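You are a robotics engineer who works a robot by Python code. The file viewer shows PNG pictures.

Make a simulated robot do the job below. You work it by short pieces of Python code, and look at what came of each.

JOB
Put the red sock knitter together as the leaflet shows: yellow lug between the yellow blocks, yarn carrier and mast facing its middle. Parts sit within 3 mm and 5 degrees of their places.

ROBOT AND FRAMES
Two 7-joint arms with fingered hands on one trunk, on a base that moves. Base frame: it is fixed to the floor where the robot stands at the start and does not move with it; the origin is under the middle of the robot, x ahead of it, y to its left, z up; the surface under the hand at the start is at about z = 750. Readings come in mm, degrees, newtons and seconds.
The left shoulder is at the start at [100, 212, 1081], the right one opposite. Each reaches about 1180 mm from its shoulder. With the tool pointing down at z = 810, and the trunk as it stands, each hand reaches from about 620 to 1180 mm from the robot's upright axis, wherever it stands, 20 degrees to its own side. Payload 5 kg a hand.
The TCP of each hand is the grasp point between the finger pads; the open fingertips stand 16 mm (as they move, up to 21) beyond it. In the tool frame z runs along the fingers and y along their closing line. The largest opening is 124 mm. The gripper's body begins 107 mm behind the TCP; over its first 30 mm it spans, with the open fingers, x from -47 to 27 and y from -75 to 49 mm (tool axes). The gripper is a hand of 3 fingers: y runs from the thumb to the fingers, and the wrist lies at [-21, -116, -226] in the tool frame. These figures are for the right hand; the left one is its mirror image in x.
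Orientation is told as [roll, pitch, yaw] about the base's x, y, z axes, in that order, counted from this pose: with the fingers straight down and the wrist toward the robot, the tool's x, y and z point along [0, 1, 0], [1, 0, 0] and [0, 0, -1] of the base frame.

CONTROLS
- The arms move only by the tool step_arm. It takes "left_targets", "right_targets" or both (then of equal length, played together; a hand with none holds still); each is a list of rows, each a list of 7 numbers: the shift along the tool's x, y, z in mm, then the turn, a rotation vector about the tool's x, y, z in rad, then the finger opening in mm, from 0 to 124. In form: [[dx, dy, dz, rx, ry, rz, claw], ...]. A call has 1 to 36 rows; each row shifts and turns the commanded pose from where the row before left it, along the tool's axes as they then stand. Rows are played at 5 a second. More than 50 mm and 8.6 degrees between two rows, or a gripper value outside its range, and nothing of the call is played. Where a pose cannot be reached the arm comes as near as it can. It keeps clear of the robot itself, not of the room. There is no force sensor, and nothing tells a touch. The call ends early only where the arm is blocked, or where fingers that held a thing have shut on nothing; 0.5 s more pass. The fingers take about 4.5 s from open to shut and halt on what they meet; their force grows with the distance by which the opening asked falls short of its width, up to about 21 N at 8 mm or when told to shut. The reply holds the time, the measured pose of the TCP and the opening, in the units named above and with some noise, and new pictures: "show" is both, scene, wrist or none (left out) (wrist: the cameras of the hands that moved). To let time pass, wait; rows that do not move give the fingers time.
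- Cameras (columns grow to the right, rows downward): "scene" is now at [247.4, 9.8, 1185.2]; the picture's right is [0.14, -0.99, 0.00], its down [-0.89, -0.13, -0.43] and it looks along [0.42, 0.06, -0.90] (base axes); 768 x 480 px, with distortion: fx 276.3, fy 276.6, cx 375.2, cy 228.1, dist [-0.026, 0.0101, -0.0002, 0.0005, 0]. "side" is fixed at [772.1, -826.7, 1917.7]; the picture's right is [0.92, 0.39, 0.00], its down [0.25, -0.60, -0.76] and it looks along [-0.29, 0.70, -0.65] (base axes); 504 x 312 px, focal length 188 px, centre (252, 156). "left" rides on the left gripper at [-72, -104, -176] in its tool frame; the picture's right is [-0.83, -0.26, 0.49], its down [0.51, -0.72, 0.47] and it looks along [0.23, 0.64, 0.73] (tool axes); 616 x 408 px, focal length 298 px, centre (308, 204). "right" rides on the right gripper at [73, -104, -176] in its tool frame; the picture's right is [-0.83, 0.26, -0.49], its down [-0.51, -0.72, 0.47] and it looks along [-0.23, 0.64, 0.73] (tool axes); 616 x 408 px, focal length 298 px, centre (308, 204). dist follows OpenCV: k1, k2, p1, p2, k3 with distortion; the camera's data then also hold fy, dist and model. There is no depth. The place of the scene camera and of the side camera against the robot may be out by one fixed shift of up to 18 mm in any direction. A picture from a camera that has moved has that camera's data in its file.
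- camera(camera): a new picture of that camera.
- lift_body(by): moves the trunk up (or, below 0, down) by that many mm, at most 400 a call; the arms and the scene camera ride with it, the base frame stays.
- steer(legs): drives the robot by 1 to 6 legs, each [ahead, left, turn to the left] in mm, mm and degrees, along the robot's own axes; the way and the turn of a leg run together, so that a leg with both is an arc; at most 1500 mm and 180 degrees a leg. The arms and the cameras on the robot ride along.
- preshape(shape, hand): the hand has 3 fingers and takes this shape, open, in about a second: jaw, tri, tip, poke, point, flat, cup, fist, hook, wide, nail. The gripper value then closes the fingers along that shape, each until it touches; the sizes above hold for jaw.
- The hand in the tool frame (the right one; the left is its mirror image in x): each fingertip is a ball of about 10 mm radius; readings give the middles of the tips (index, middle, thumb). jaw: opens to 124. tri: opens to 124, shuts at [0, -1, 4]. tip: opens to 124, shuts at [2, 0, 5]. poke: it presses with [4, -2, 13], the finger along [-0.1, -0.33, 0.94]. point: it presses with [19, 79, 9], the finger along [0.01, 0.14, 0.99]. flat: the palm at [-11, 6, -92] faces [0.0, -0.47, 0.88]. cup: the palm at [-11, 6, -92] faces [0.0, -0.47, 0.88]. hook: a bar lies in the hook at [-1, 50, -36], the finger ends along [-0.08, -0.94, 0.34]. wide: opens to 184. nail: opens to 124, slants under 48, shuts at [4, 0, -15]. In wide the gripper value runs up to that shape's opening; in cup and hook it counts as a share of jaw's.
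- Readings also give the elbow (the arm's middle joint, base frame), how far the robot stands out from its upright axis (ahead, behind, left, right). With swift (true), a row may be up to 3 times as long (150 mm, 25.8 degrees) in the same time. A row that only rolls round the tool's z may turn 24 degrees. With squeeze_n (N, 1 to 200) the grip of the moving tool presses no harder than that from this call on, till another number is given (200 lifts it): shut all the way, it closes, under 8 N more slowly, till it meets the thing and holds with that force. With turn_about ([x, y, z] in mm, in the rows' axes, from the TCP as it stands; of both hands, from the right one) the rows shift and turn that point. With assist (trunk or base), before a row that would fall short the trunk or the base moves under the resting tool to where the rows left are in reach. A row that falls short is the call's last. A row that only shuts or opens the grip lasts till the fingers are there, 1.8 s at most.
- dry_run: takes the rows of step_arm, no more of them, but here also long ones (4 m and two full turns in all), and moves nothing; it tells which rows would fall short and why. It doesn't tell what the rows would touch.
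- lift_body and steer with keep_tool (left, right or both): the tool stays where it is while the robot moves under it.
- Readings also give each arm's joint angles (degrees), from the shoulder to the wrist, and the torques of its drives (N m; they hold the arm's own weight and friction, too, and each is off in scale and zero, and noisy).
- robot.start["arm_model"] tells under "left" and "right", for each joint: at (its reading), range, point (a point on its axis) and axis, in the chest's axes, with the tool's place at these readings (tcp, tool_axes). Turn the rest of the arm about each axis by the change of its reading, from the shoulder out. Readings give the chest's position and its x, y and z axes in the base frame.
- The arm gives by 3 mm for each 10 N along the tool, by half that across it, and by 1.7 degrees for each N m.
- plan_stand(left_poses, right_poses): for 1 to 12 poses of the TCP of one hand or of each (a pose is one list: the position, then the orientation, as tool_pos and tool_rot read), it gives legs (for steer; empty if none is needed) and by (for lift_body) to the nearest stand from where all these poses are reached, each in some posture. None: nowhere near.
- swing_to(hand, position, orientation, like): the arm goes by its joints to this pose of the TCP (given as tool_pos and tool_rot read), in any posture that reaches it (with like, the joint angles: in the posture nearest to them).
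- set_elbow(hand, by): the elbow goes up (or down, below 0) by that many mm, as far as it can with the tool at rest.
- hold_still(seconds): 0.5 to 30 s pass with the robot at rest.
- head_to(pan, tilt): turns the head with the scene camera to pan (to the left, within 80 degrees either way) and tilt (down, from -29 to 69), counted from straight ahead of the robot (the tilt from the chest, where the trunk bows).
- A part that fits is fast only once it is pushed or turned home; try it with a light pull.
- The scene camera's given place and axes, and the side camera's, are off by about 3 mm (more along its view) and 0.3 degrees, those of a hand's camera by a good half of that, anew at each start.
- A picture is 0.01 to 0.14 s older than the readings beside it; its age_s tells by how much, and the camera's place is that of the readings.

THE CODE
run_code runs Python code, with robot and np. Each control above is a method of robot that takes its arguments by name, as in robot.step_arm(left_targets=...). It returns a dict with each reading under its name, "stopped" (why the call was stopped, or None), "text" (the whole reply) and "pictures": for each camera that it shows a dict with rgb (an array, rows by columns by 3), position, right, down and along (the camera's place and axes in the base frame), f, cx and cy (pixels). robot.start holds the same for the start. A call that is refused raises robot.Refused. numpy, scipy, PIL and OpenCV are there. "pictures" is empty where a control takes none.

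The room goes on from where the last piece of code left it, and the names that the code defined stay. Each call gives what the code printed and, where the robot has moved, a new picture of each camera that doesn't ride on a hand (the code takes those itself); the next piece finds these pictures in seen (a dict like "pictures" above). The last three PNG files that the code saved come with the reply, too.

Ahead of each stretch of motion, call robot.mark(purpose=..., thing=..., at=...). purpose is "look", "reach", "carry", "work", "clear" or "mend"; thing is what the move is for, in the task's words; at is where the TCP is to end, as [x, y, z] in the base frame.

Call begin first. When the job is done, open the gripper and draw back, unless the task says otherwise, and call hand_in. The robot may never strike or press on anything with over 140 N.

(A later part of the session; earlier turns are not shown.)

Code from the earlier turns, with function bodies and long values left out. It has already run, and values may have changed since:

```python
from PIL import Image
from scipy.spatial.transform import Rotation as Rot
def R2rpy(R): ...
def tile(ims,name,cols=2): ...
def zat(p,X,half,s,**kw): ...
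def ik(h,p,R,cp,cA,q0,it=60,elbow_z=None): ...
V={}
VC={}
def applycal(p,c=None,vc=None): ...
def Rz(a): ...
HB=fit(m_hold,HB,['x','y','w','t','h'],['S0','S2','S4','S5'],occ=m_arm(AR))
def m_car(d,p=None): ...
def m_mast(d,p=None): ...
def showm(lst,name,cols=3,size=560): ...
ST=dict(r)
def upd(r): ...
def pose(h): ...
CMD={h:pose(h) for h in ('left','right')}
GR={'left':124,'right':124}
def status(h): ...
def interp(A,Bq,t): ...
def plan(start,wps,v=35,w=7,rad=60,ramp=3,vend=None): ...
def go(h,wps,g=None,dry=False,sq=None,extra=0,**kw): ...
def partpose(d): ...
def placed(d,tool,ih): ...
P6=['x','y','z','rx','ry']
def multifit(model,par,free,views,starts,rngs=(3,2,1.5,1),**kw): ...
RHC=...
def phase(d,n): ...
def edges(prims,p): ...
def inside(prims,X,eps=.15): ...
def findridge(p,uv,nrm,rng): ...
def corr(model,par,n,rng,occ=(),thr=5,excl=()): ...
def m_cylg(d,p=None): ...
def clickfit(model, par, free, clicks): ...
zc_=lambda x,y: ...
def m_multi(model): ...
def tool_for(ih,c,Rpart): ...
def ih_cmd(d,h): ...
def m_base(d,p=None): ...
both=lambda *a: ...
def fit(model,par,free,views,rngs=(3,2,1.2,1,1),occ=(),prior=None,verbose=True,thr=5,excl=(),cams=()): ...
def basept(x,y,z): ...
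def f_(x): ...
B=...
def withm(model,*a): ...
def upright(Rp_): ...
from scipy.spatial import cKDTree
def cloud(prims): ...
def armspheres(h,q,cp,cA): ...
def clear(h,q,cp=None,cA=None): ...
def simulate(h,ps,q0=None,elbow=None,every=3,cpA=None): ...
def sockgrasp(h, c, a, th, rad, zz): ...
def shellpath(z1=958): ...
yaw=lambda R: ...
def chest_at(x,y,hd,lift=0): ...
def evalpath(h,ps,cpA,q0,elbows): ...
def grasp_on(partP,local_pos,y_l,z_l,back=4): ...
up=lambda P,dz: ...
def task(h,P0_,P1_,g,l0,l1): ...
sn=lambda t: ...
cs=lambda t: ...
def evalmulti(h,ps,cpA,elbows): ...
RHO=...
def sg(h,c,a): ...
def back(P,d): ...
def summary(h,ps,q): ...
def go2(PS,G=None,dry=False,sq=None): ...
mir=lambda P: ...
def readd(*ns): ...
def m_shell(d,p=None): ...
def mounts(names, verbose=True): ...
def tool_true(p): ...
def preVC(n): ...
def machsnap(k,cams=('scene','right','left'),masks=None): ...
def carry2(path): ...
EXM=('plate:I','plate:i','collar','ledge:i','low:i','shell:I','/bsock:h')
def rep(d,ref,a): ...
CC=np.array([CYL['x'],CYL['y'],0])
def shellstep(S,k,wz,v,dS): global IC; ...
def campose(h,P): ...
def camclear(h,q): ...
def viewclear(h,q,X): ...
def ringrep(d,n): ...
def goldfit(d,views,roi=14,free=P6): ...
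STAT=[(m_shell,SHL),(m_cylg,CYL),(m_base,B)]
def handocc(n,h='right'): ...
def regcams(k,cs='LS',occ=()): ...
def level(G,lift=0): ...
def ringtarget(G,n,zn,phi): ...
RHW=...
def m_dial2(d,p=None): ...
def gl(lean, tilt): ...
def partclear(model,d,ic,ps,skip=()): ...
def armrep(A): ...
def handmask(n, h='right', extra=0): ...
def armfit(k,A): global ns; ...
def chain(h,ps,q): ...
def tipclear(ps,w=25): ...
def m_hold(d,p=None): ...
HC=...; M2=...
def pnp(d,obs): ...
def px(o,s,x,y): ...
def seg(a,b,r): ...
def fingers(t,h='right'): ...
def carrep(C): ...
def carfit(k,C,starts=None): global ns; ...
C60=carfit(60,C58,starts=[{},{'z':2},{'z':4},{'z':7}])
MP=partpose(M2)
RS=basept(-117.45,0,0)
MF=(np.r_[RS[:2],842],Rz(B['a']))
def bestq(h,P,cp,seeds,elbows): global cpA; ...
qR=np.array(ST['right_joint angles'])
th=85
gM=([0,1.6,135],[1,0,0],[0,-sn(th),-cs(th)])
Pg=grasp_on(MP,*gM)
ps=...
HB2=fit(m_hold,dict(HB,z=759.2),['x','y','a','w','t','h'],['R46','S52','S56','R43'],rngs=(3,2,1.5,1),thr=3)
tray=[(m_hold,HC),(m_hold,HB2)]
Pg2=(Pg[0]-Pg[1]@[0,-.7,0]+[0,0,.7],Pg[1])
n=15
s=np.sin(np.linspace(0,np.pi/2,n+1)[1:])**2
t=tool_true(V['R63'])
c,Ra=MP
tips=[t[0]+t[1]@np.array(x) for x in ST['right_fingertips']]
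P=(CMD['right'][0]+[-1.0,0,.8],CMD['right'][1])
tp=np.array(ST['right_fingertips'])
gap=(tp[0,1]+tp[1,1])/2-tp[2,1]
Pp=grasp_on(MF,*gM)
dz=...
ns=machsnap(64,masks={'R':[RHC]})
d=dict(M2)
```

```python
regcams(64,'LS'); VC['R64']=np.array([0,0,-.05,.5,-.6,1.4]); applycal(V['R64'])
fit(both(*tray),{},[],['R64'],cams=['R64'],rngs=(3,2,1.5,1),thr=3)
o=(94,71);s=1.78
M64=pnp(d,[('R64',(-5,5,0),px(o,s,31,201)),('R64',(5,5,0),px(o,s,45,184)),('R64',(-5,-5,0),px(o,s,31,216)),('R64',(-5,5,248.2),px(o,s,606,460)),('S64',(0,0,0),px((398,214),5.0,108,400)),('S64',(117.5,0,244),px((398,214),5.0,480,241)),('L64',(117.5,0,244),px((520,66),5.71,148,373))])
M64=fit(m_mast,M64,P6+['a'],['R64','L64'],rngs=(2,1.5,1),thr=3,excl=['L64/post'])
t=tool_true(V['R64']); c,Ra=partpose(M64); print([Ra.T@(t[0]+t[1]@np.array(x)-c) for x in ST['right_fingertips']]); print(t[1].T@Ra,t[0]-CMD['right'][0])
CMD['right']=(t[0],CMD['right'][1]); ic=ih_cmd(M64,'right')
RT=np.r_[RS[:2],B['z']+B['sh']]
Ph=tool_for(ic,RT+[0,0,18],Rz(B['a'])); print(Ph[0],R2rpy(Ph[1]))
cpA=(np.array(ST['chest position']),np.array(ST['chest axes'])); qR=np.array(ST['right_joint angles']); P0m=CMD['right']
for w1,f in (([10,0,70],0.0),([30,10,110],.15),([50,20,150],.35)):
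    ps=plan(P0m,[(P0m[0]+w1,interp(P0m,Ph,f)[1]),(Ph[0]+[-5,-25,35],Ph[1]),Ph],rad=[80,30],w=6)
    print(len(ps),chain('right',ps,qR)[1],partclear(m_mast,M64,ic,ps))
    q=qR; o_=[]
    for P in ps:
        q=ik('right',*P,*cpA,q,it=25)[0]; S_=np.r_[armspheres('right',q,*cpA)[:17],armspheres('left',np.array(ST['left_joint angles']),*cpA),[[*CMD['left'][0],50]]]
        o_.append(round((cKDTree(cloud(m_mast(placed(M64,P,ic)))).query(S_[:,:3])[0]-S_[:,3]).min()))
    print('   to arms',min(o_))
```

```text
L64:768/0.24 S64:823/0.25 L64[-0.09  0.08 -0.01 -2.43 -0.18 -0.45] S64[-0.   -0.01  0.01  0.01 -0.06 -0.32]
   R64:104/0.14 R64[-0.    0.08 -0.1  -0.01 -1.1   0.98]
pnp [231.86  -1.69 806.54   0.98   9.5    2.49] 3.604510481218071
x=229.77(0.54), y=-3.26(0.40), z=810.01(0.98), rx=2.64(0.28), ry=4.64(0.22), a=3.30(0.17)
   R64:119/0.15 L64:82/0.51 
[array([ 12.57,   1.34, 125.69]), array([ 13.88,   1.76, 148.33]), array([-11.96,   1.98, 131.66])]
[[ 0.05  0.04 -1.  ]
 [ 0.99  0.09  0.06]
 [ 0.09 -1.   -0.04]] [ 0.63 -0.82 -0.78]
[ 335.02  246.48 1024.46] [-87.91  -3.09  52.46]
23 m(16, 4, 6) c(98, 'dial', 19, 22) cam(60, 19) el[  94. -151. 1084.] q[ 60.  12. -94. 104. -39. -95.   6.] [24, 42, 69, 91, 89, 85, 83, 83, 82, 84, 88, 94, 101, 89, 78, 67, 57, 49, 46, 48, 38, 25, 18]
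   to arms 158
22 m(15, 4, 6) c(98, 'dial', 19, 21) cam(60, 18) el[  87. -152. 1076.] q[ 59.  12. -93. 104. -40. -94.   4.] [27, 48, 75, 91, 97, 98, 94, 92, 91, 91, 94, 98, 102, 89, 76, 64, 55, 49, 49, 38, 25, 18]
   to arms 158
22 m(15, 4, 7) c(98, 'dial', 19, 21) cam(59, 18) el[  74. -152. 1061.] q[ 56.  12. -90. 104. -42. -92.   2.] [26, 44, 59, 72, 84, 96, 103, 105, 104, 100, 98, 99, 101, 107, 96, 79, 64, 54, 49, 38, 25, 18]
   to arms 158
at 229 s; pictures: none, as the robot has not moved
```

```python
handmask('S64')
M64b=fit(m_mast,M64,P6+['a'],['R64','L64','S64'],rngs=(2,1.5,1),thr=3,excl=['L64/post','S64/arm'],prior={'y':(0.3,.2),'z':(804,.5)})
ic=ih_cmd(M64b,'right'); Ph=tool_for(ic,RT+[0,0,18],Rz(B['a'])); print(Ph[0],R2rpy(Ph[1]))
ps=plan(P0m,[(P0m[0]+[40,15,130],interp(P0m,Ph,.22)[1]),(Ph[0]+[-5,-25,35],Ph[1]),Ph],rad=[80,30],w=6)
print(chain('right',ps,qR)[1],partclear(m_mast,M64b,ic,ps))
if go2({'right':ps},dry=True):
    go2({'right':ps})
    ns=machsnap(65,masks={'R':[RHC]}); d=placed(M64b,CMD['right'],ic)
    for n in ('L65','R65'):
        im=Image.fromarray(V[n]['rgb']); im.resize((im.width*2,im.height*2),Image.BICUBIC).save(n[0]+'.png')
    showm([(m_mast,d,ns,{'pad':25})],'a.png',size=640)
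```

```text
x=233.75(0.19), y=-0.10(0.13), z=803.18(0.34), rx=0.53(0.10), ry=2.52(0.16), a=1.96(0.06)
   R64:122/0.09 L64:99/0.38 S64:154/0.36 
[ 333.18  246.89 1027.62] [-85.68  -1.86  50.27]
m(15, 4, 6) c(99, 'dial', 19, 20) cam(58, 18) el[  92. -143. 1081.] q[ 59.  11. -92. 104. -36. -97.   4.] [34, 49, 66, 85, 93, 97, 97, 94, 93, 93, 95, 101, 98, 83, 69, 58, 51, 49, 38, 25, 18]
21 rows: every row is in reach
right fingertips at the last pose, as now bent (base frame): [[345.0, 250.0, 1018.0], [346.0, 250.0, 1041.0], [328.0, 233.0, 1025.0]]
right t 233.5 stop None pos [ 334.6  245.9 1024.7] rot [-85.8, -1.9, 50.3] w 3.4 | meas-cmd [ 1.42 -0.99 -2.92] [-0.05 -0.12  0.02]
   tips [[7.1, 9.7, 5.1], [-15.1, 12.6, 5.4], [-0.8, -14.0, 2.2]] q [59.4, 10.7, -92.2, 104.2, -36.5, -96.8, 3.9] elbow [90.3, -141.4, 1077.6] tq [20.58, -16.26, 12.28, 9.81, -1.87, -0.02, 0.33]
at 233 s; pictures: scene, side, L.png, R.png, a.png
```

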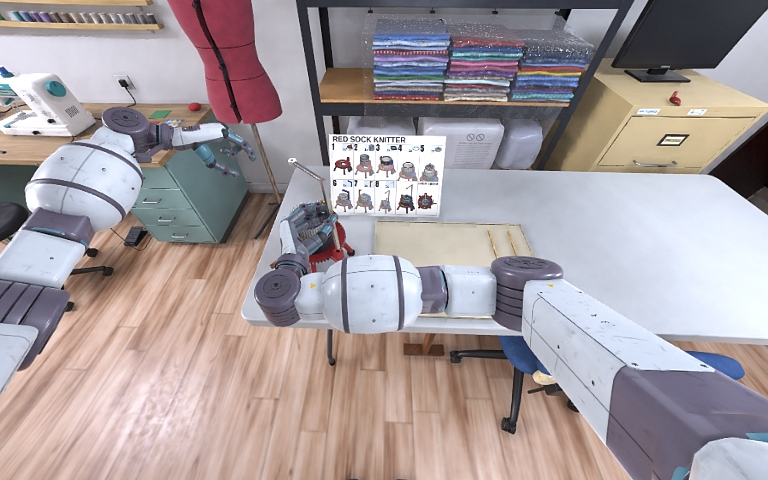

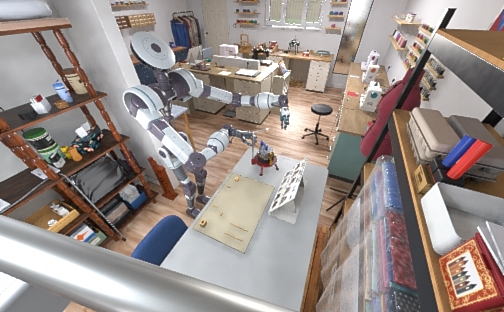

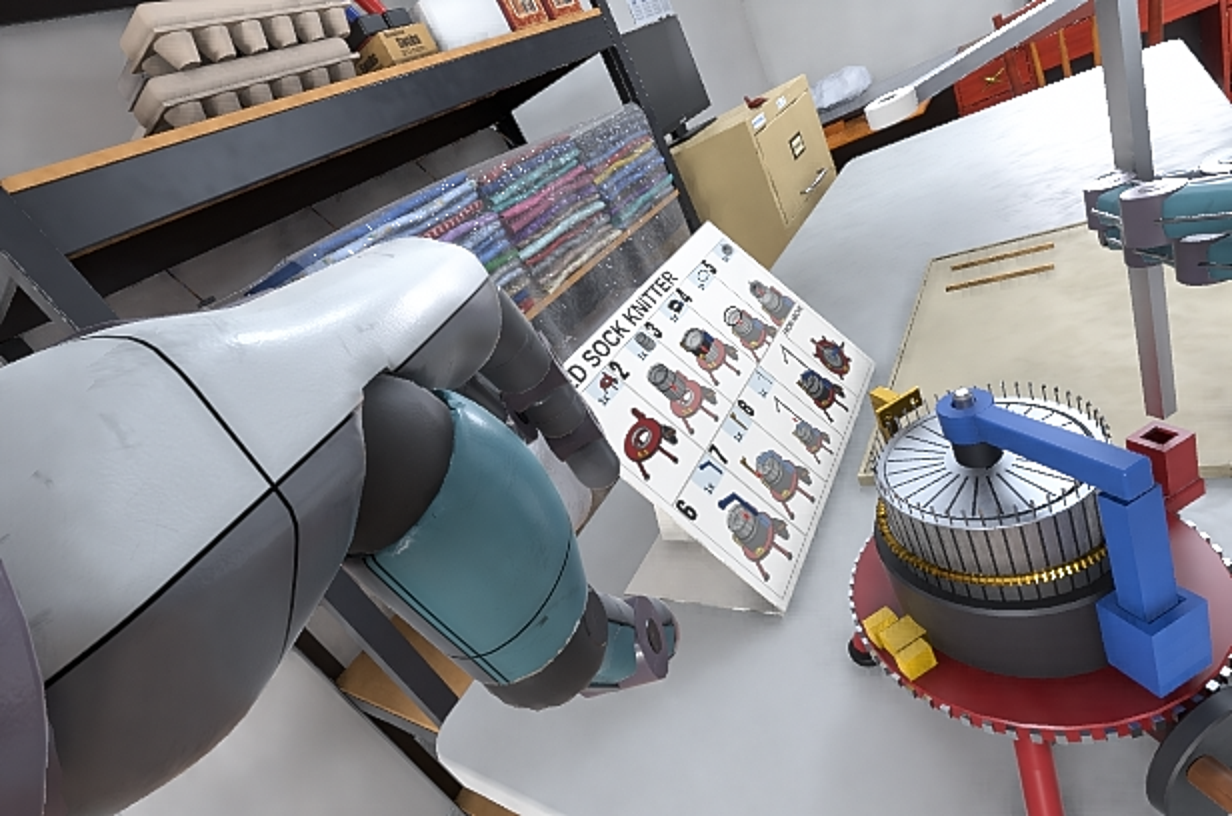

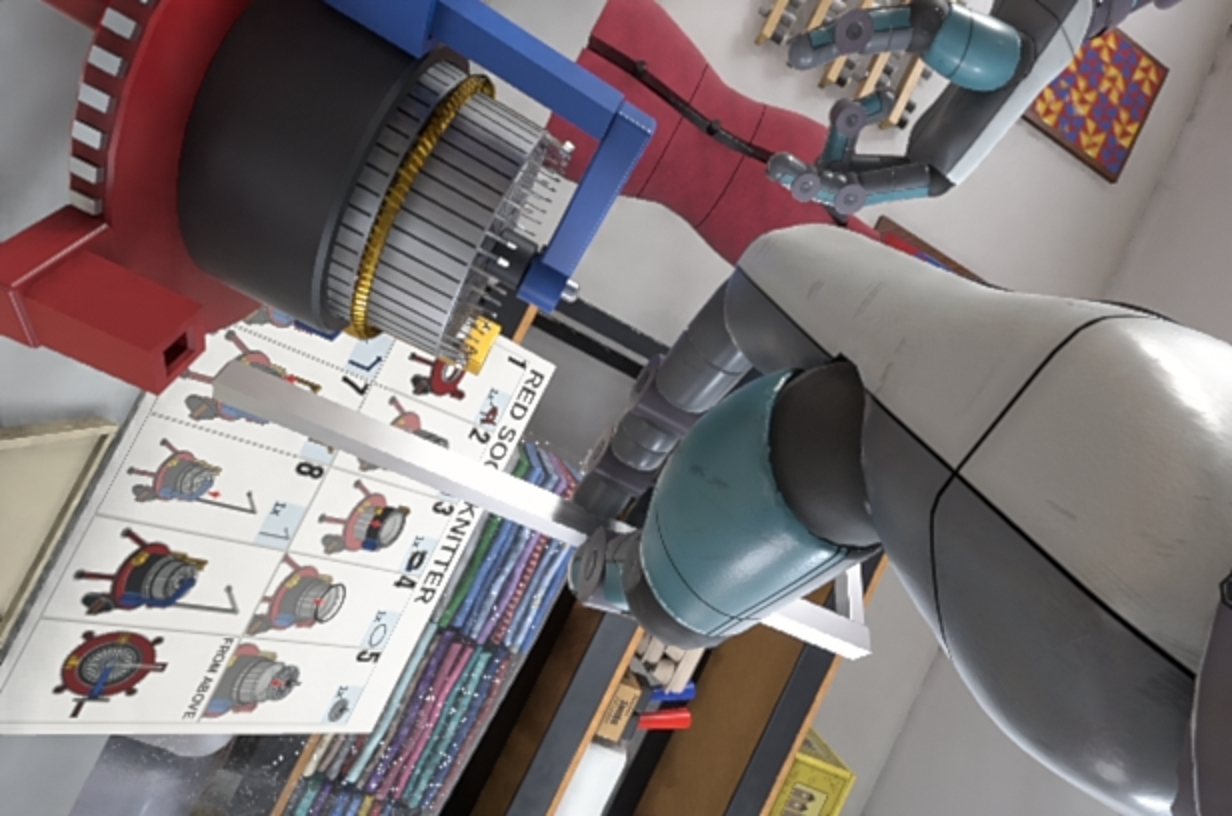

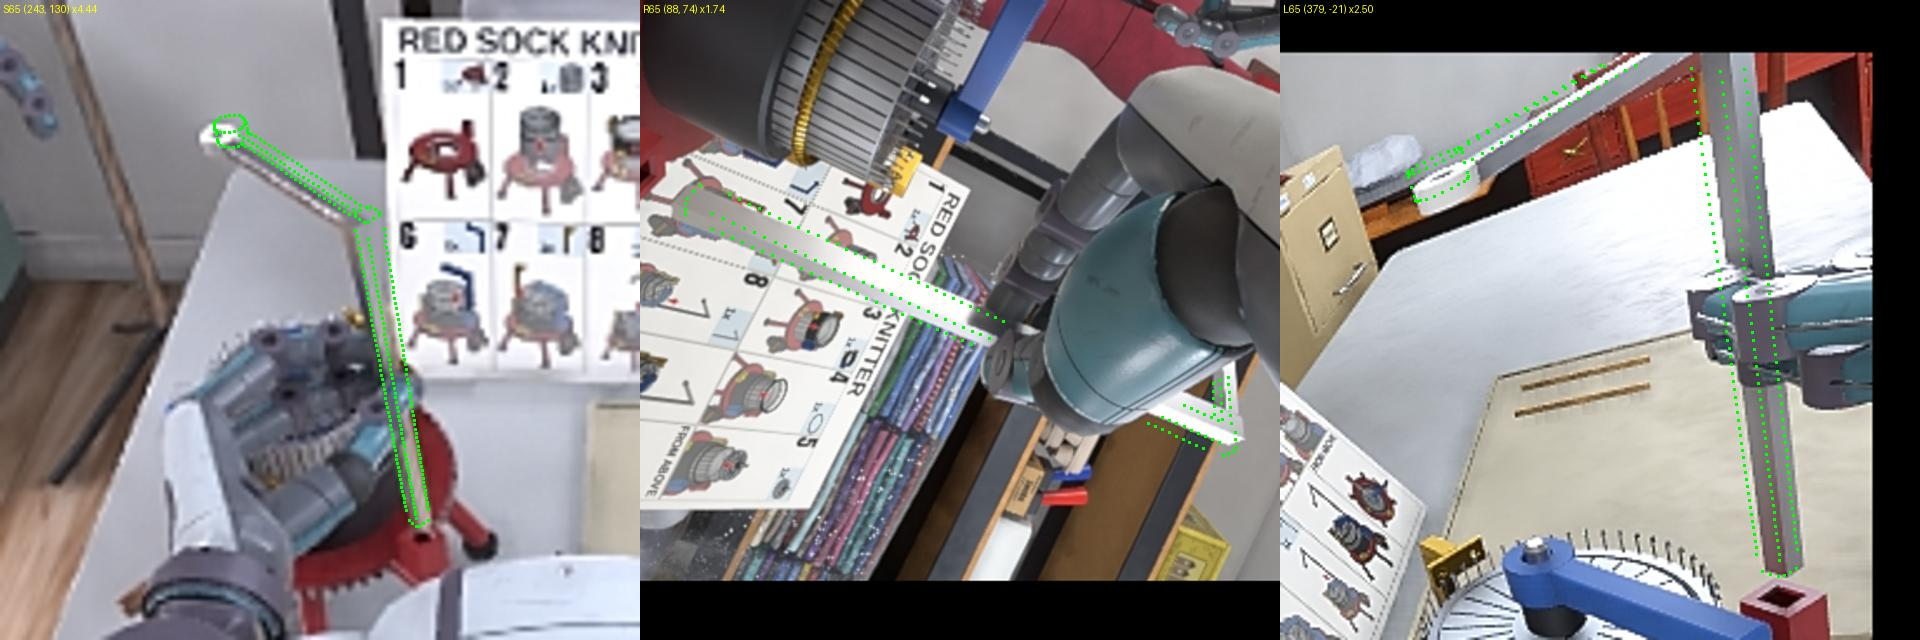

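```python
def mastrep(M):
    c,Ra=partpose(M); print('foot-socket',c-RT,'eye-middle',(c+Ra@[M['e'],0,M['L']])[:2]-CC[:2],end=' '); rep(M,RT,B['a'])
for c_ in 'LS': handmask(c_+'65',extra=3)
regcams(65,'LR',occ=m_mast(d))
M65=pnp(d,[('L65',(0,0,0),(580,206)),('L65',(117.5,0,244),(445.5,54)),('S65',(117.5,0,244),px((243,130),4.44,220,137)),('S65',(0,0,248),px((243,130),4.44,362,226)),('R65',(0,0,0),(110,188.5)),('R65',(0,0,248.2),(431,321.5))])
M65=fit(withm(m_mast,*STAT),M65,P6+['a'],ns,cams=['L65','R65'],rngs=(3,2,1.5,1,1),excl=EXM,thr=3); mastrep(M65)
def mastshow(M,k):
    showm([(m_mast,M,[c+str(k) for c in 'SRL'],{'pad':15,'occ':both(*STAT)({},None)}),(withm(m_mast,*STAT),M,[c+str(k) for c in 'SRL'],{'box':(RT+[0,0,10],42)})],'a.png',size=600)
mastshow(M65,65)
```

```text
L65:761/0.23 R65:690/0.37 L65[-0.06  0.08 -0.01 -2.64 -0.23 -0.67] R65[ 0.09 -0.09  0.09  1.6   1.69  1.29]
pnp [336.45 238.84 889.41  -1.99  -0.47  -0.51] 2.0006220689513157
x=336.30(0.06), y=238.99(0.06), z=889.89(0.08), rx=-1.92(0.02), ry=-0.12(0.02), a=0.88(0.09)
   S65:501/0.35 R65:816/0.30 L65:952/0.23 L65[-0.05  0.05  0.01 -2.45 -0.08 -0.45] R65[ 0.09 -0.1   0.04  1.43  1.55  1.41]
foot-socket [-2.44 -1.75 15.41] eye-middle [-4.07  7.3 ] off -2.44 -1.75 z 889.89 axis [-0.12  1.92] yaw err 0.86
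at 233 s; pictures: a.png
```

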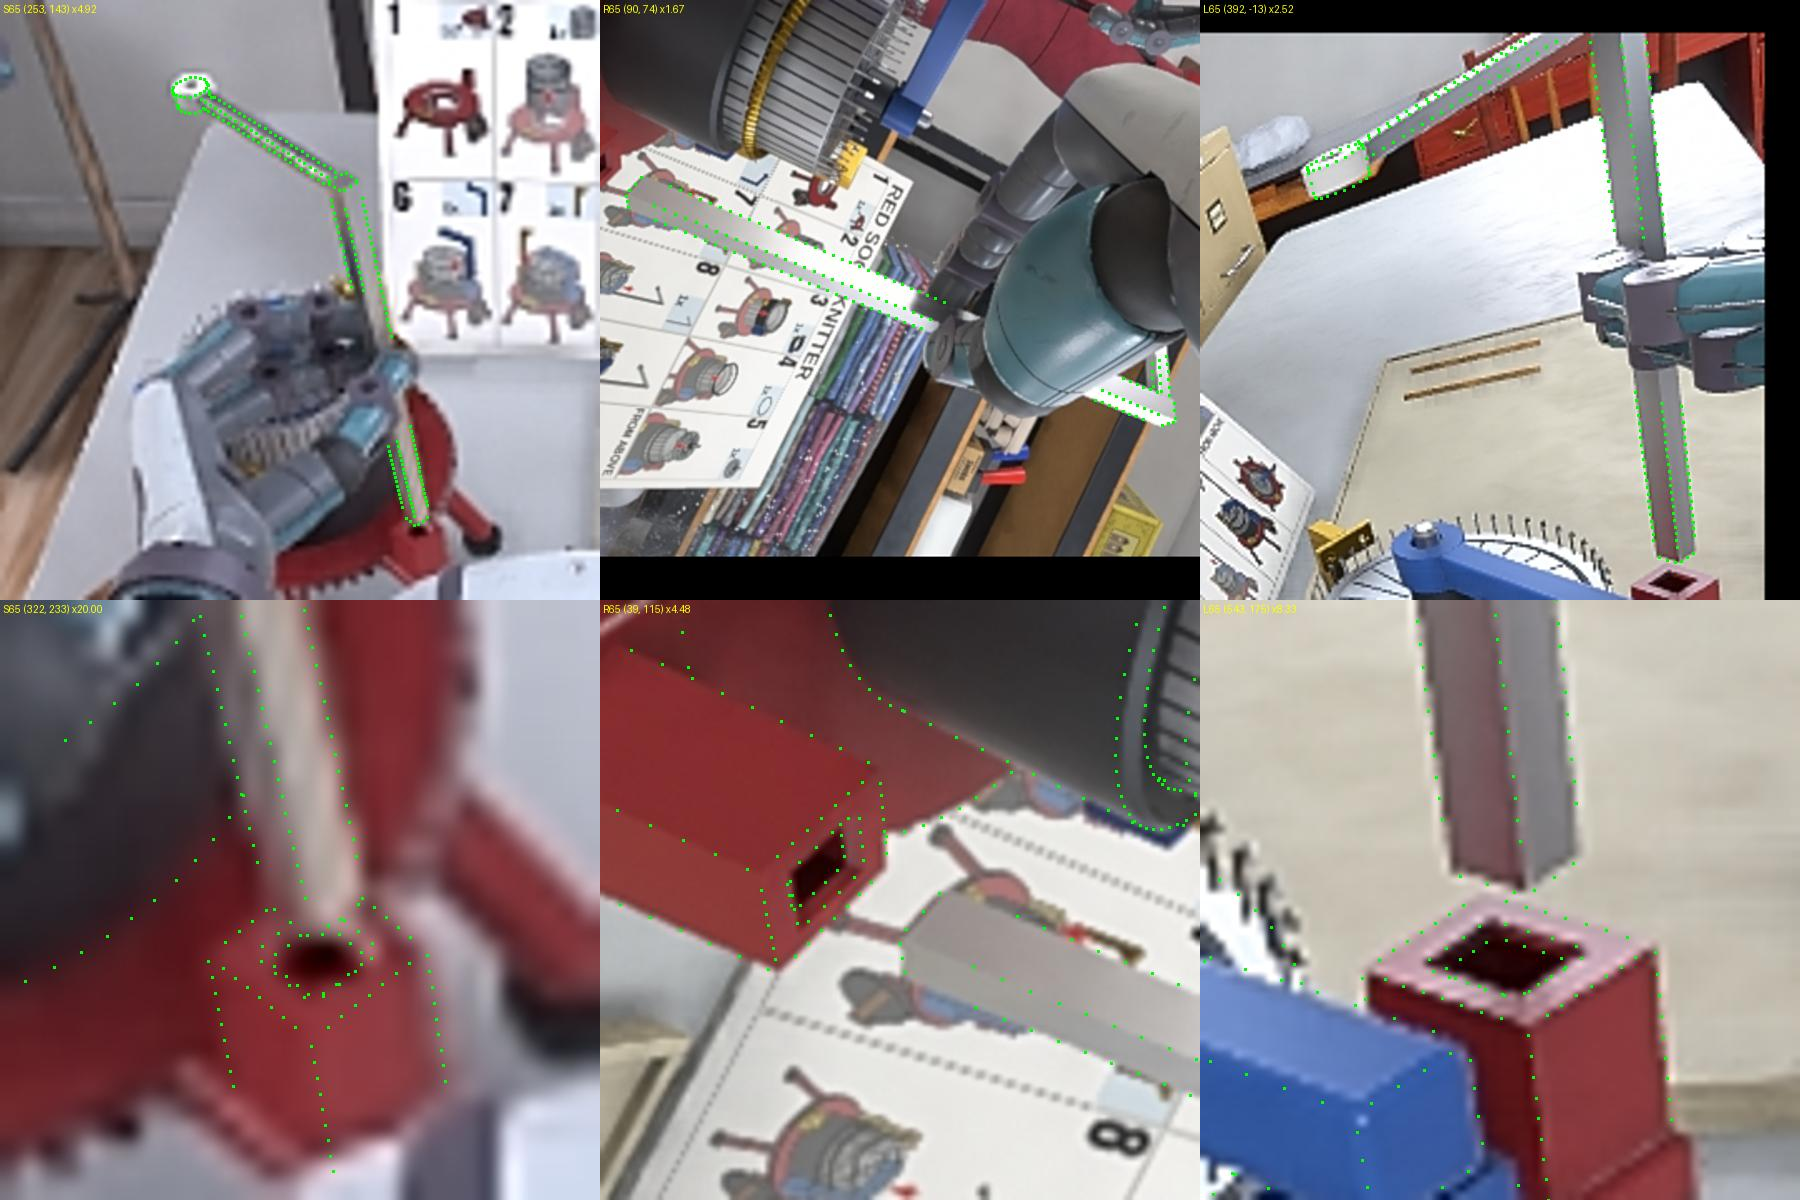

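```python
ic=ih_cmd(M65,'right')
go('right',[tool_for(ic,RT+[0,0,3.5],Rz(B['a']))],v=5,w=1.5,ramp=1)
def mastfit(k,M,starts=({},)):
    global ns
    ns=machsnap(k,masks={'R':[RHC]}); d=placed(M,CMD['right'],ic)
    for c_ in 'LS': handmask(c_+str(k),extra=3)
    regcams(k,'LR',occ=m_mast(d))
    Mn=multifit(withm(m_mast,*STAT),d,P6+['a'],ns,starts,rngs=(3,2,1.5,1),excl=EXM,thr=3); mastrep(Mn); mastshow(Mn,k); return Mn
M66=mastfit(66,M65)
```

```text
right t 234.7 stop None pos [ 336.   242.2 1014.1] rot [-84.5, -3.1, 49.5] w 3.4 | meas-cmd [ 0.04 -1.87 -1.8 ] [-0.21 -0.    0.16]
   tips [[7.1, 9.7, 5.1], [-15.1, 12.6, 5.4], [-0.8, -14.0, 2.2]] q [58.3, 10.8, -91.8, 103.0, -37.2, -96.2, 6.1] elbow [87.6, -146.0, 1072.8] tq [20.92, -17.38, 12.25, 10.23, -2.11, 0.06, 0.31]
   L66:749/0.24 R66:701/0.32 L66[-0.08  0.07 -0.   -2.43 -0.19 -0.62] R66[ 0.08 -0.03 -0.02  0.71  1.08  2.51]
x=339.66(0.05), y=239.98(0.05), z=878.45(0.05), rx=0.07(0.02), ry=-0.31(0.02), a=-1.15(0.08)
   S66:512/0.23 R66:826/0.31 L66:943/0.23 
foot-socket [ 0.91 -0.76  3.96] eye-middle [ 1.51 -3.09] off 0.91 -0.76 z 878.45 axis [-0.31 -0.07] yaw err -1.15
at 235 s; pictures: scene, side, a.png
```

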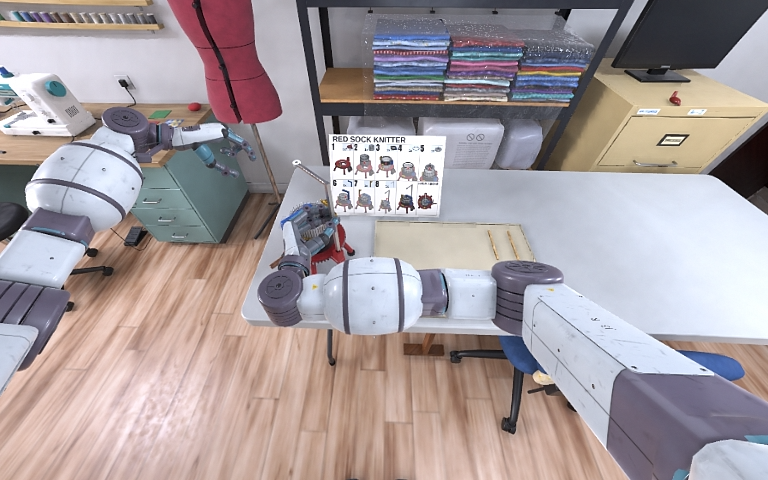

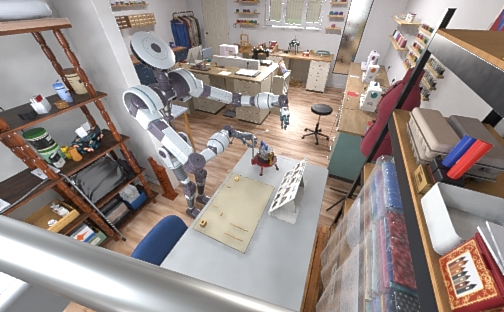

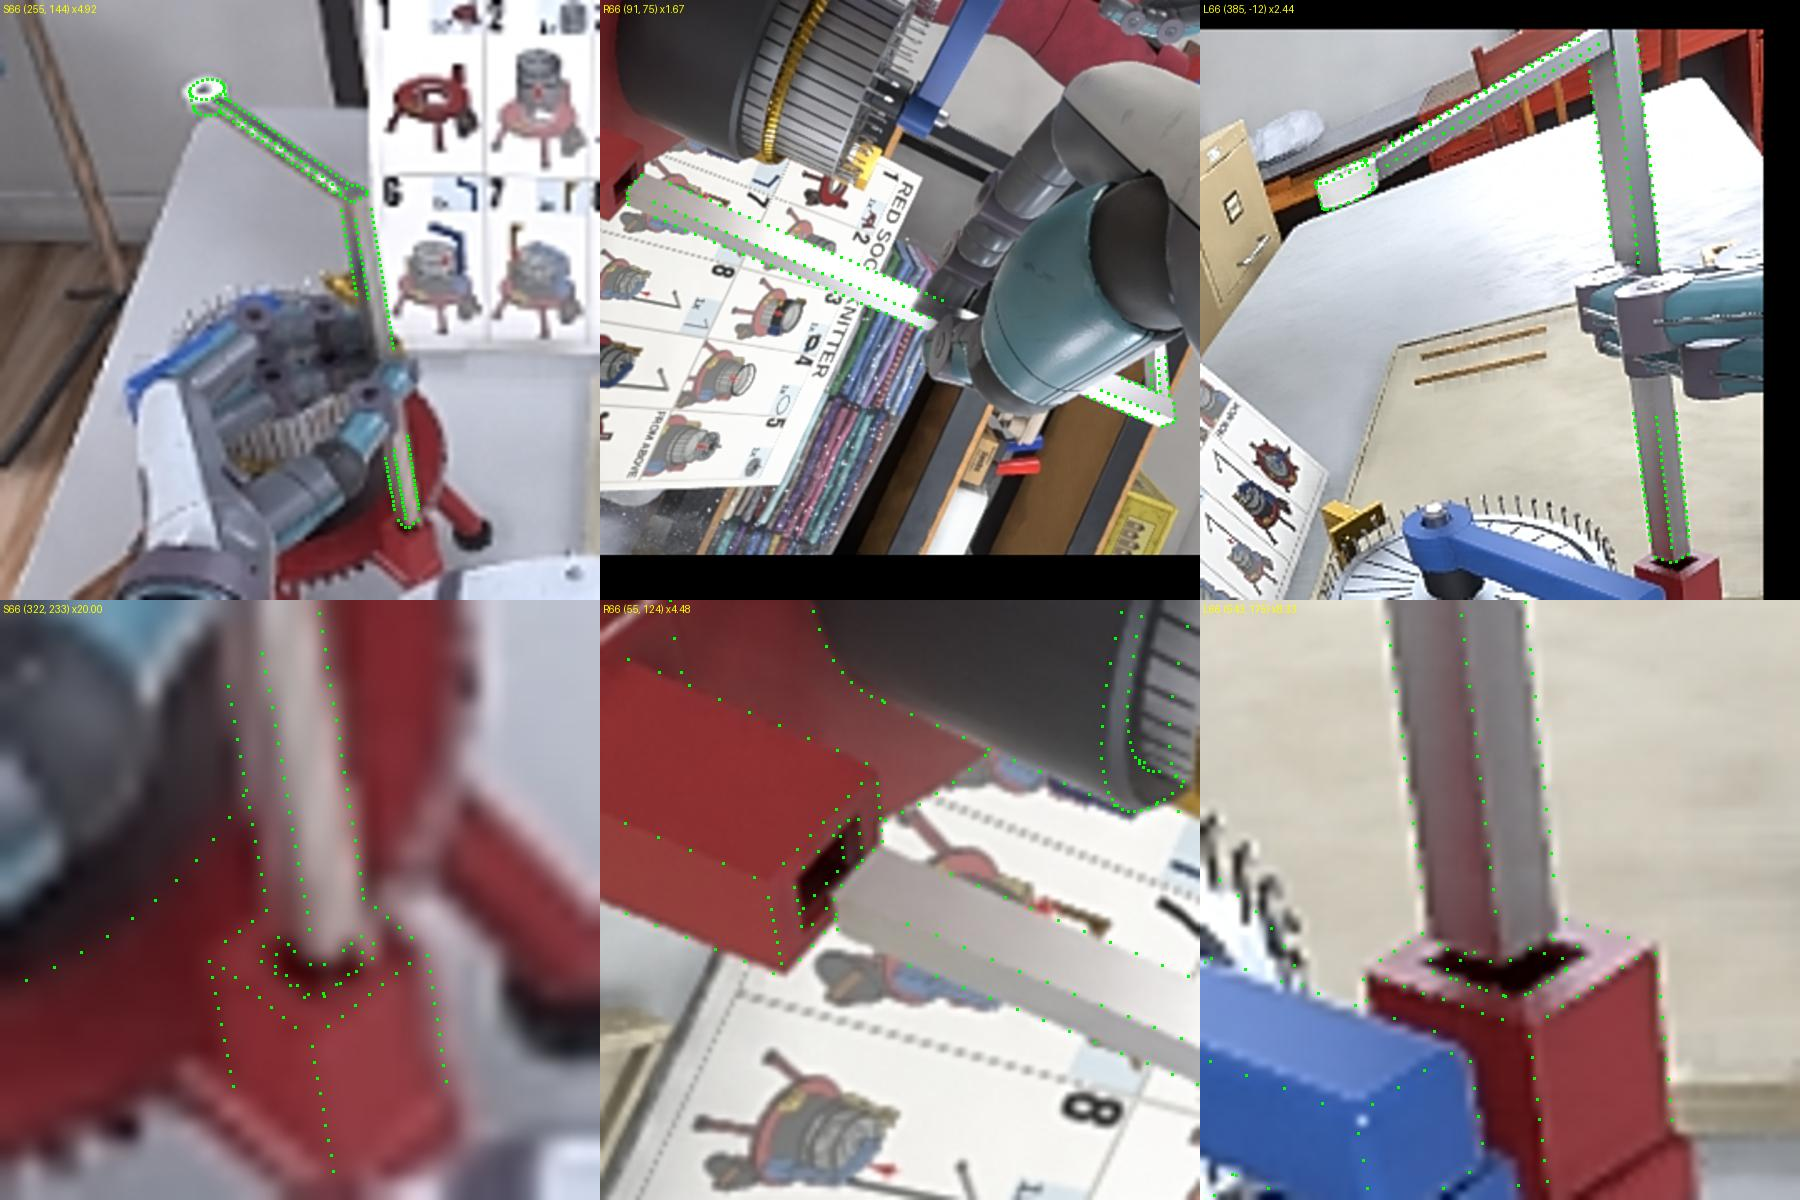

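```python
ic=ih_cmd(M66,'right'); c,Ra=partpose(M66)
Rm=Rz(.6)@Ra
go2({'right':[tool_for(ic,c+[-.8,.7,z],Rm) for z in (-1,-3,-5.5,-8,-11)]})
lag=pose('right')[0][2]-CMD['right'][0][2]+2.2; print('lag',lag)
if lag<2.2 and ST['right_joint torques'][0]>18.5:
    go('right',[up(CMD['right'],-22)],v=5,ramp=1)
M67=mastfit(67,M66,starts=({},{'z':2},{'z':5}))
```

```text
right t 236.2 stop None pos [ 335.5  242.9 1002. ] rot [-84.3, -3.1, 49.9] w 3.4 | meas-cmd [ 0.39 -1.83 -2.9 ] [-0.08  0.15 -0.03]
   tips [[7.1, 9.7, 5.1], [-15.1, 12.6, 5.4], [-0.8, -14.0, 2.2]] q [57.7, 10.9, -92.2, 102.4, -37.8, -95.3, 6.8] elbow [80.2, -144.6, 1069.7] tq [20.61, -16.62, 12.02, 10.23, -1.97, -0.02, 0.35]
lag -0.7049080987997511
right t 237.6 stop None pos [336.8 245.2 980. ] rot [-84.3, -3.1, 49.9] w 3.4 | meas-cmd [ 1.69  0.47 -2.9 ] [-0.08  0.15 -0.03]
   tips [[7.1, 9.7, 5.1], [-15.1, 12.6, 5.4], [-0.8, -14.0, 2.2]] q [56.9, 10.7, -93.4, 100.3, -38.7, -94.6, 8.9] elbow [77.8, -144.9, 1063.1] tq [20.99, -17.16, 11.65, 10.44, -2.01, -0.05, 0.3]
   L67:744/0.23 R67:551/0.32 L67[-0.08  0.08  0.   -2.5  -0.19 -0.45] R67[ 0.03 -0.06 -0.02  0.34  1.99  2.17]
x=339.20(0.07), y=240.94(0.06), z=847.48(0.08), rx=-0.09(0.02), ry=0.04(0.03), a=0.95(0.09)
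   S67:616/0.20 R67:658/0.31 L67:895/0.23 
foot-socket [  0.45   0.19 -27.01] eye-middle [-1.09  0.39] off 0.45 0.19 z 847.48 axis [-0.27  0.01] yaw err 0.39
at 238 s; pictures: scene, side, a.png
```

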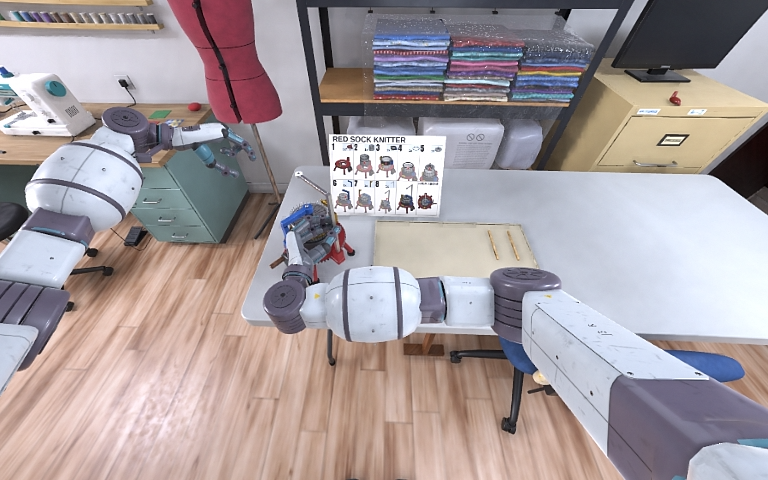

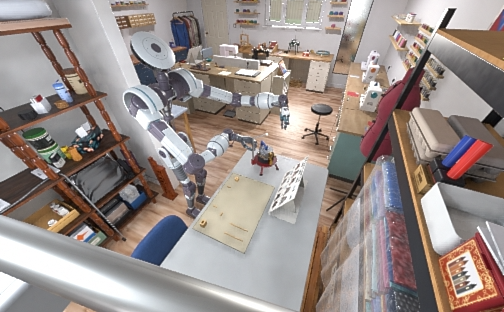

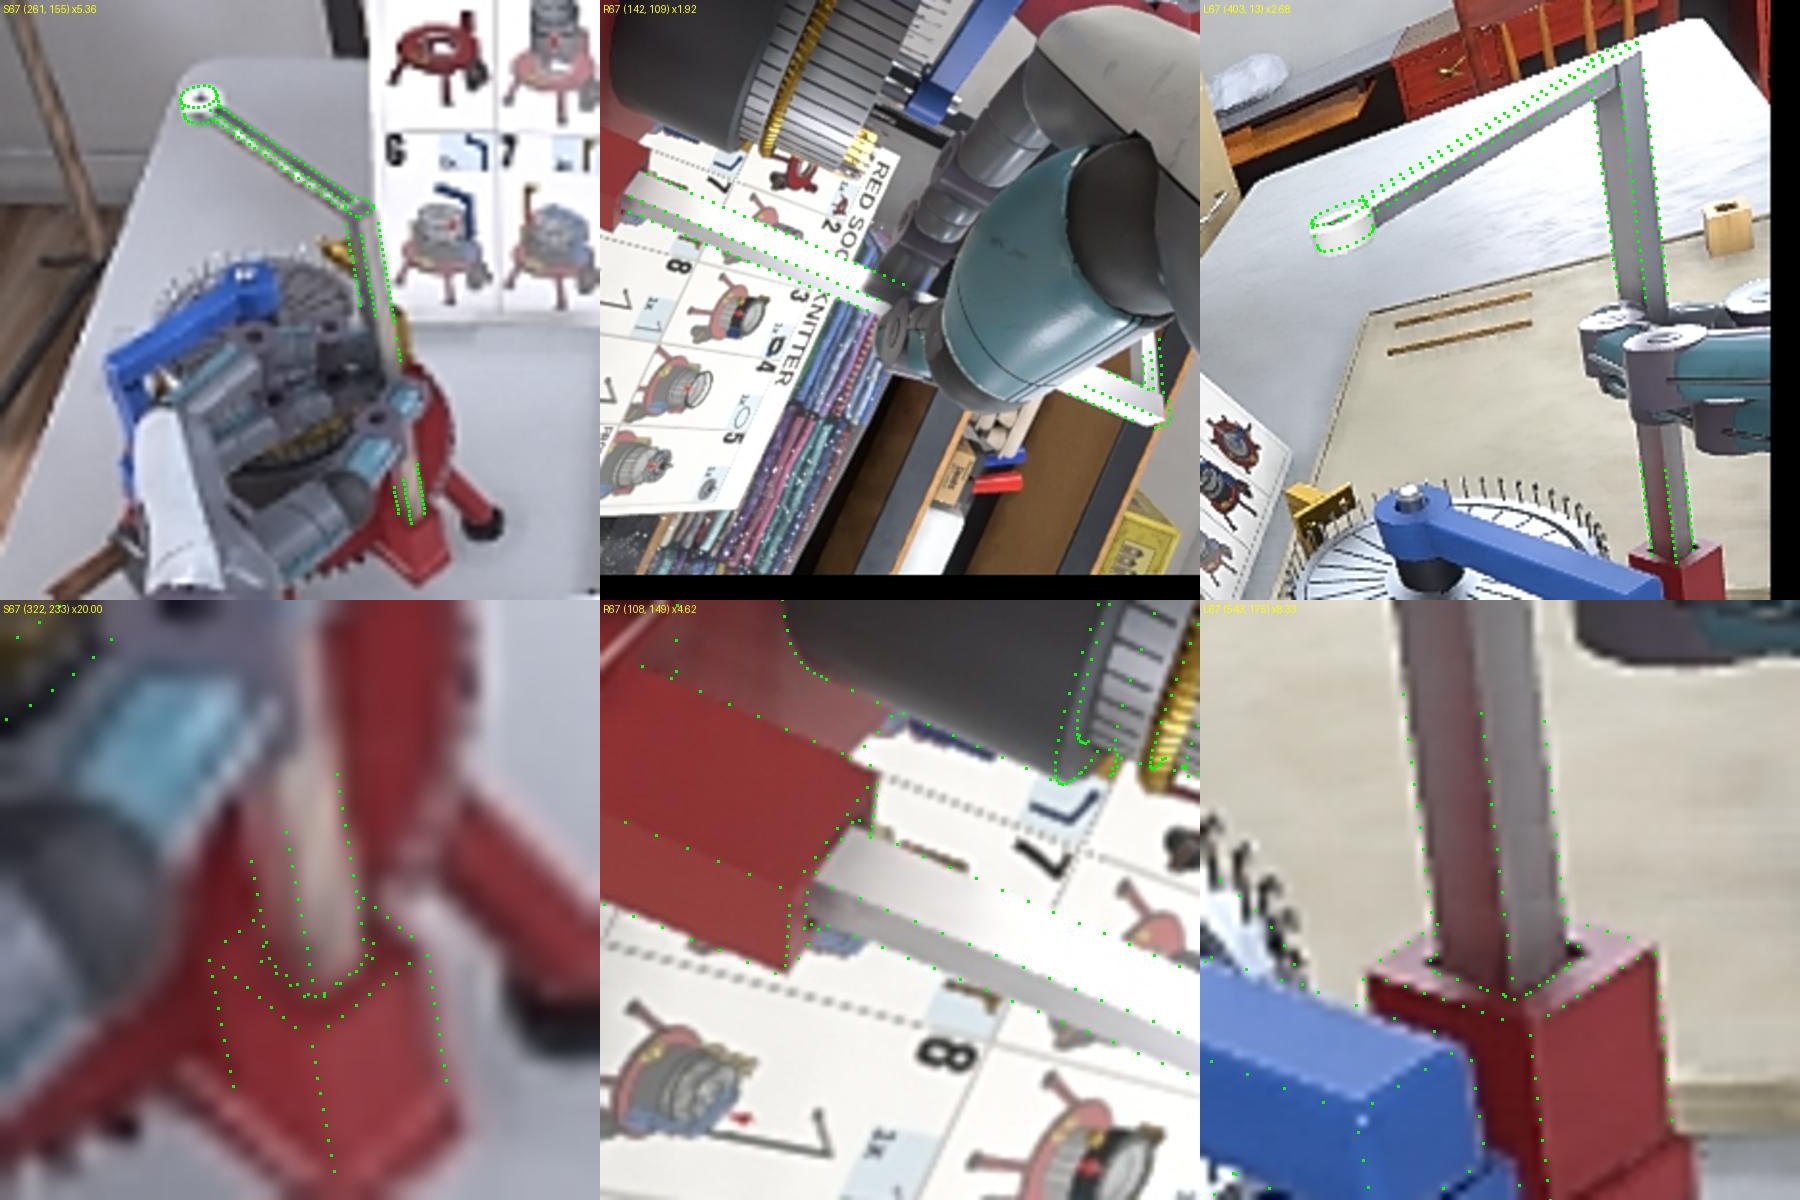

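```python
go('right',[up(CMD['right'],-8)],v=3.2,ramp=1)
M68=mastfit(68,M66,starts=({},{'z':2},{'z':4},{'z':6}))
```

```text
right t 238.8 stop None pos [336.  244.6 974.7] rot [-84.4, -3.3, 49.9] w 3.4 | meas-cmd [ 0.89 -0.13 -0.2 ] [ 0.01 -0.06 -0.04]
   tips [[7.1, 9.7, 5.1], [-15.1, 12.6, 5.4], [-1.8, -14.6, 3.1]] q [56.5, 10.6, -93.5, 99.7, -39.2, -94.3, 9.4] elbow [75.8, -143.3, 1060.6] tq [17.36, -15.81, 9.83, 8.64, -0.12, -0.01, 0.5]
   L68:749/0.25 R68:546/0.32 L68[-0.1   0.18 -0.1  -0.68 -2.18  0.54] R68[ 0.05  0.06 -0.08  1.45  2.26  1.57]
x=339.11(0.08), y=240.83(0.06), z=843.32(0.08), rx=-0.24(0.02), ry=-0.16(0.03), a=0.86(0.08)
   S68:626/0.20 R68:652/0.30 L68:900/0.24 
foot-socket [  0.37   0.08 -31.16] eye-middle [-1.91  0.8 ] off 0.37 0.08 z 843.32 axis [-0.47  0.16] yaw err 0.30
at 239 s; pictures: scene, side, a.png
```

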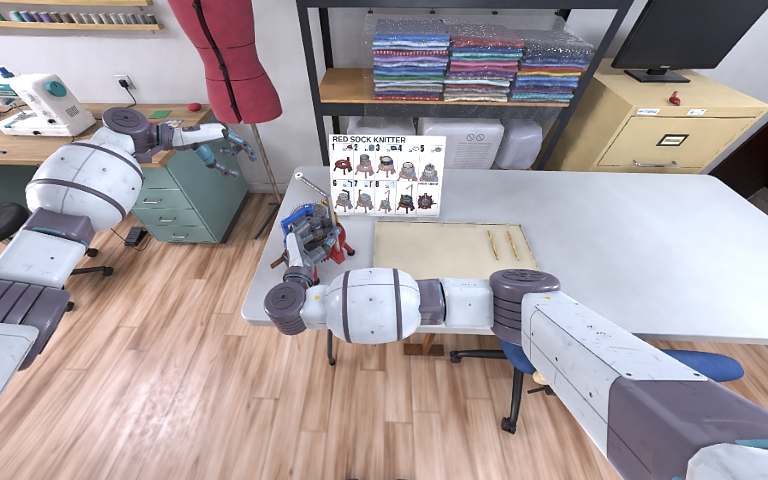

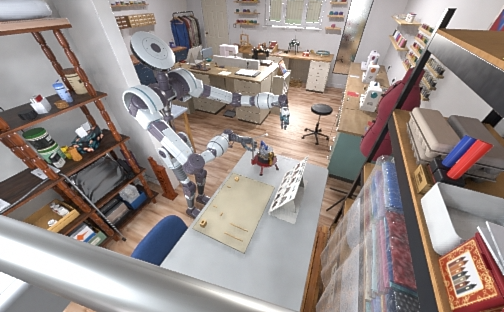

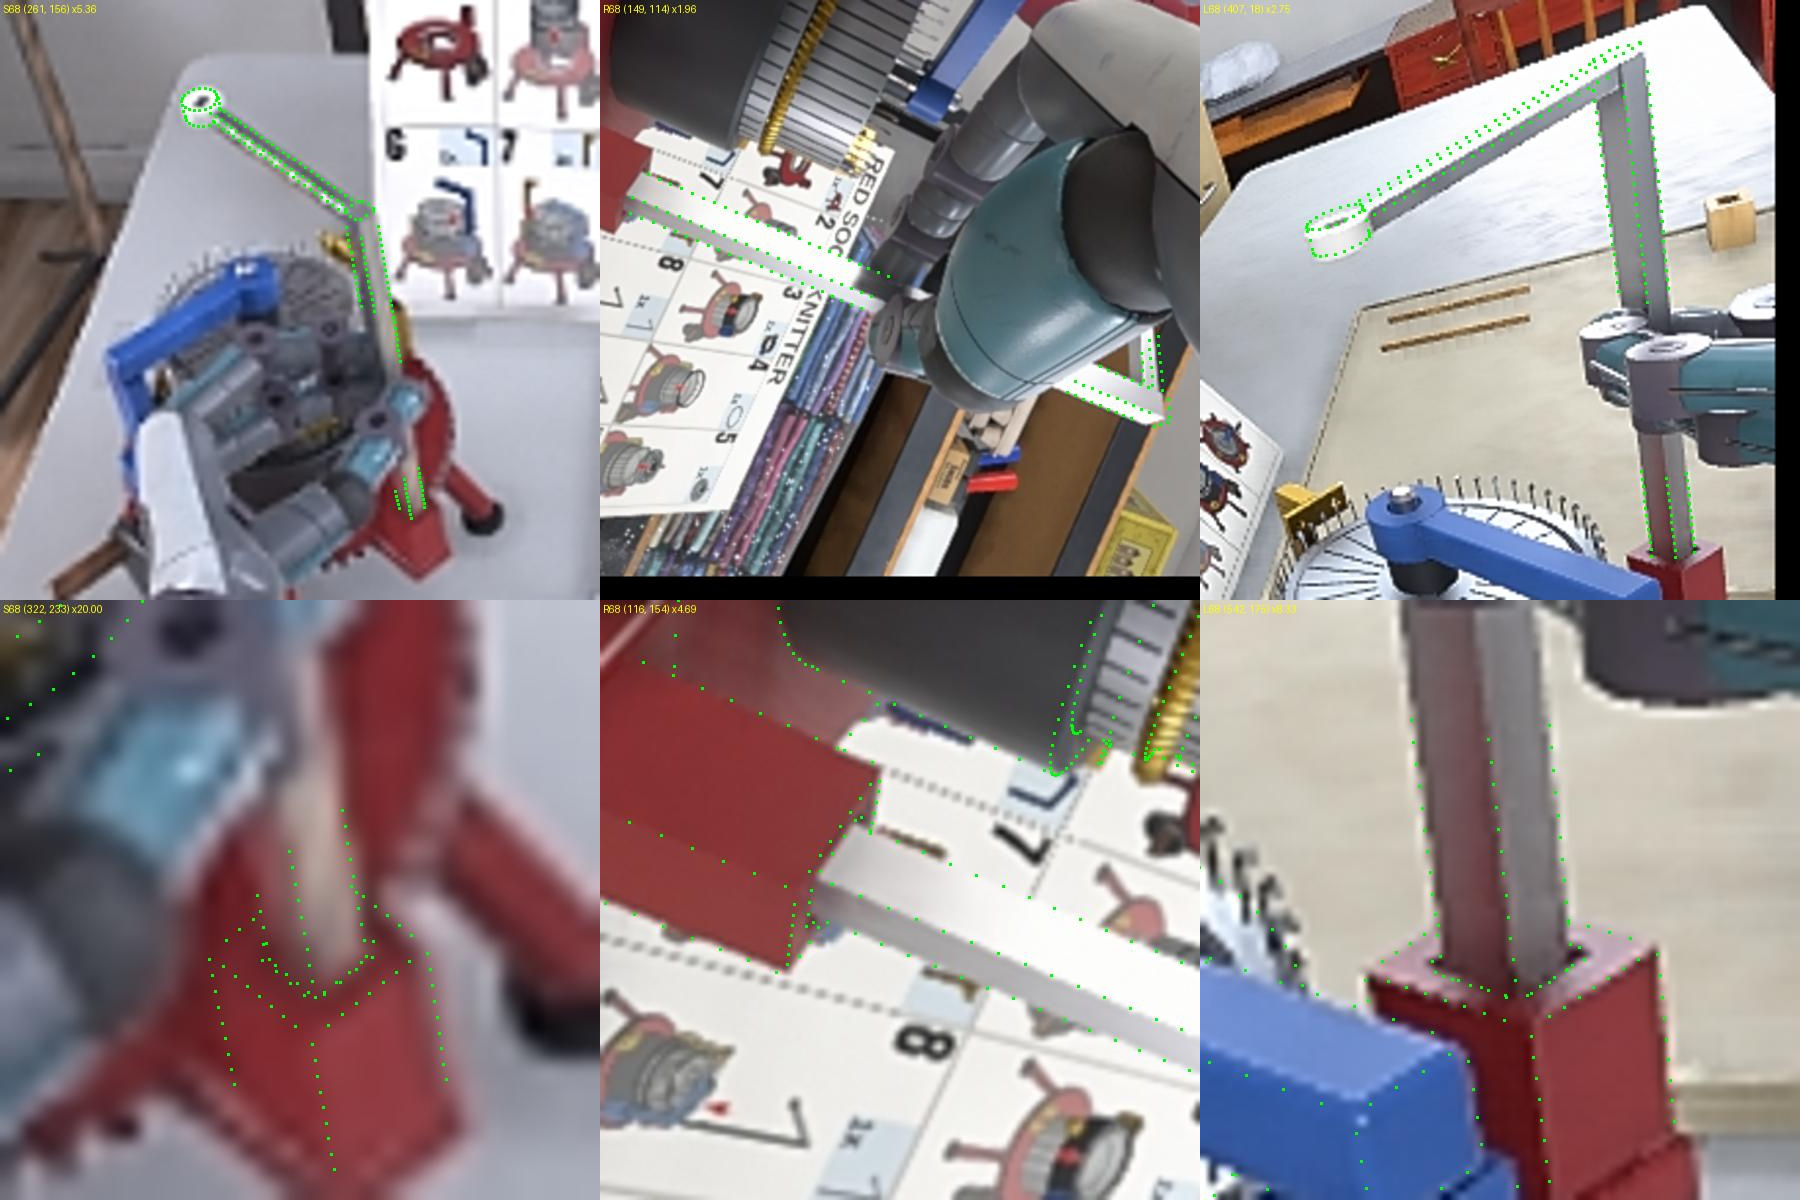

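```python
cpA=(np.array(ST['chest position']),np.array(ST['chest axes'])); qR=np.array(ST['right_joint angles'])
P=up(CMD['right'],3.5); R=P[1]
w1=(P[0]+R@[0,0,-62]+[0,0,22],R); w2=(w1[0]+R@[0,-75,-25]+[0,0,25],Rz(14)@R)
ps=plan(P,[w1,w2],v=22,rad=22,ramp=2)
print(len(ps),ps[-1][0],chain('right',ps,qR)[1])
mt=cKDTree(cloud(m_mast(M68))); gs=list(np.minimum(24+5.5*np.arange(len(ps)),90))
print([round(mt.query(p+np.array([[8,g/2+9,5],[-16,g/2+9,5],[0,-g/2-10,4]])@R_.T)[0].min()-10) for (p,R_),g in zip(ps,gs)])
keep=CMD['right']; ok=go2({'right':[P]+ps},dry=True)
if ok:
    robot.mark(purpose='clear',thing='mast',at=[float(x) for x in ps[-1][0]])
    go2({'right':[P,P]},{'right':[10,22]})
    go2({'right':ps},{'right':gs})
    ns=machsnap(69,masks={'R':[RHW,RHO]})
    for n in ('L69','R69'):
        im=Image.fromarray(V[n]['rgb']); im.resize((im.width*2,im.height*2),Image.BICUBIC).save(n[0]+'.png')
```

```text
9 [ 220.34  242.79 1029.68] m(15, 6, 3) c(83, 'dial', 19, 0) cam(59, 4) el[  71. -197. 1069.] q[  57.   17. -100.  121.  -42.  -96.    3.]
[6, 12, 27, 43, 53, 60, 70, 79, 83]
10 rows: every row is in reach
right fingertips at the last pose, as now bent (base frame): [[230.0, 249.0, 1020.0], [232.0, 249.0, 1042.0], [218.0, 228.0, 1028.0]]
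right t 240.1 stop None pos [336.3 244.  977.2] rot [-84.4, -3.1, 49.9] w 22.2 | meas-cmd [ 1.19 -0.73 -1.2 ] [-0.14  0.07 -0.04]
   tips [[8.3, 20.7, 5.0], [-16.3, 20.7, 4.4], [-1.6, -22.2, 3.7]] q [56.5, 10.7, -93.4, 99.9, -39.0, -94.4, 9.1] elbow [76.8, -144.7, 1058.2] tq [19.91, -17.08, 11.55, 10.38, -1.78, -0.07, 0.31]
right t 242.4 stop None pos [ 220.3  242.5 1027.6] rot [-84.2, -3.3, 63.8] w 63.6 | meas-cmd [-0.04 -0.29 -2.08] [ 0.11  0.13 -0.12]
   tips [[7.8, 43.6, 4.2], [-16.2, 43.4, 4.8], [-1.2, -43.9, 4.3]] q [57.4, 17.1, -100.1, 121.3, -41.7, -95.8, 3.6] elbow [71.2, -197.3, 1070.4] tq [15.87, -15.0, 11.18, 10.73, -1.78, -0.02, 0.35]
at 242 s; pictures: scene, side, L.png, R.png
```

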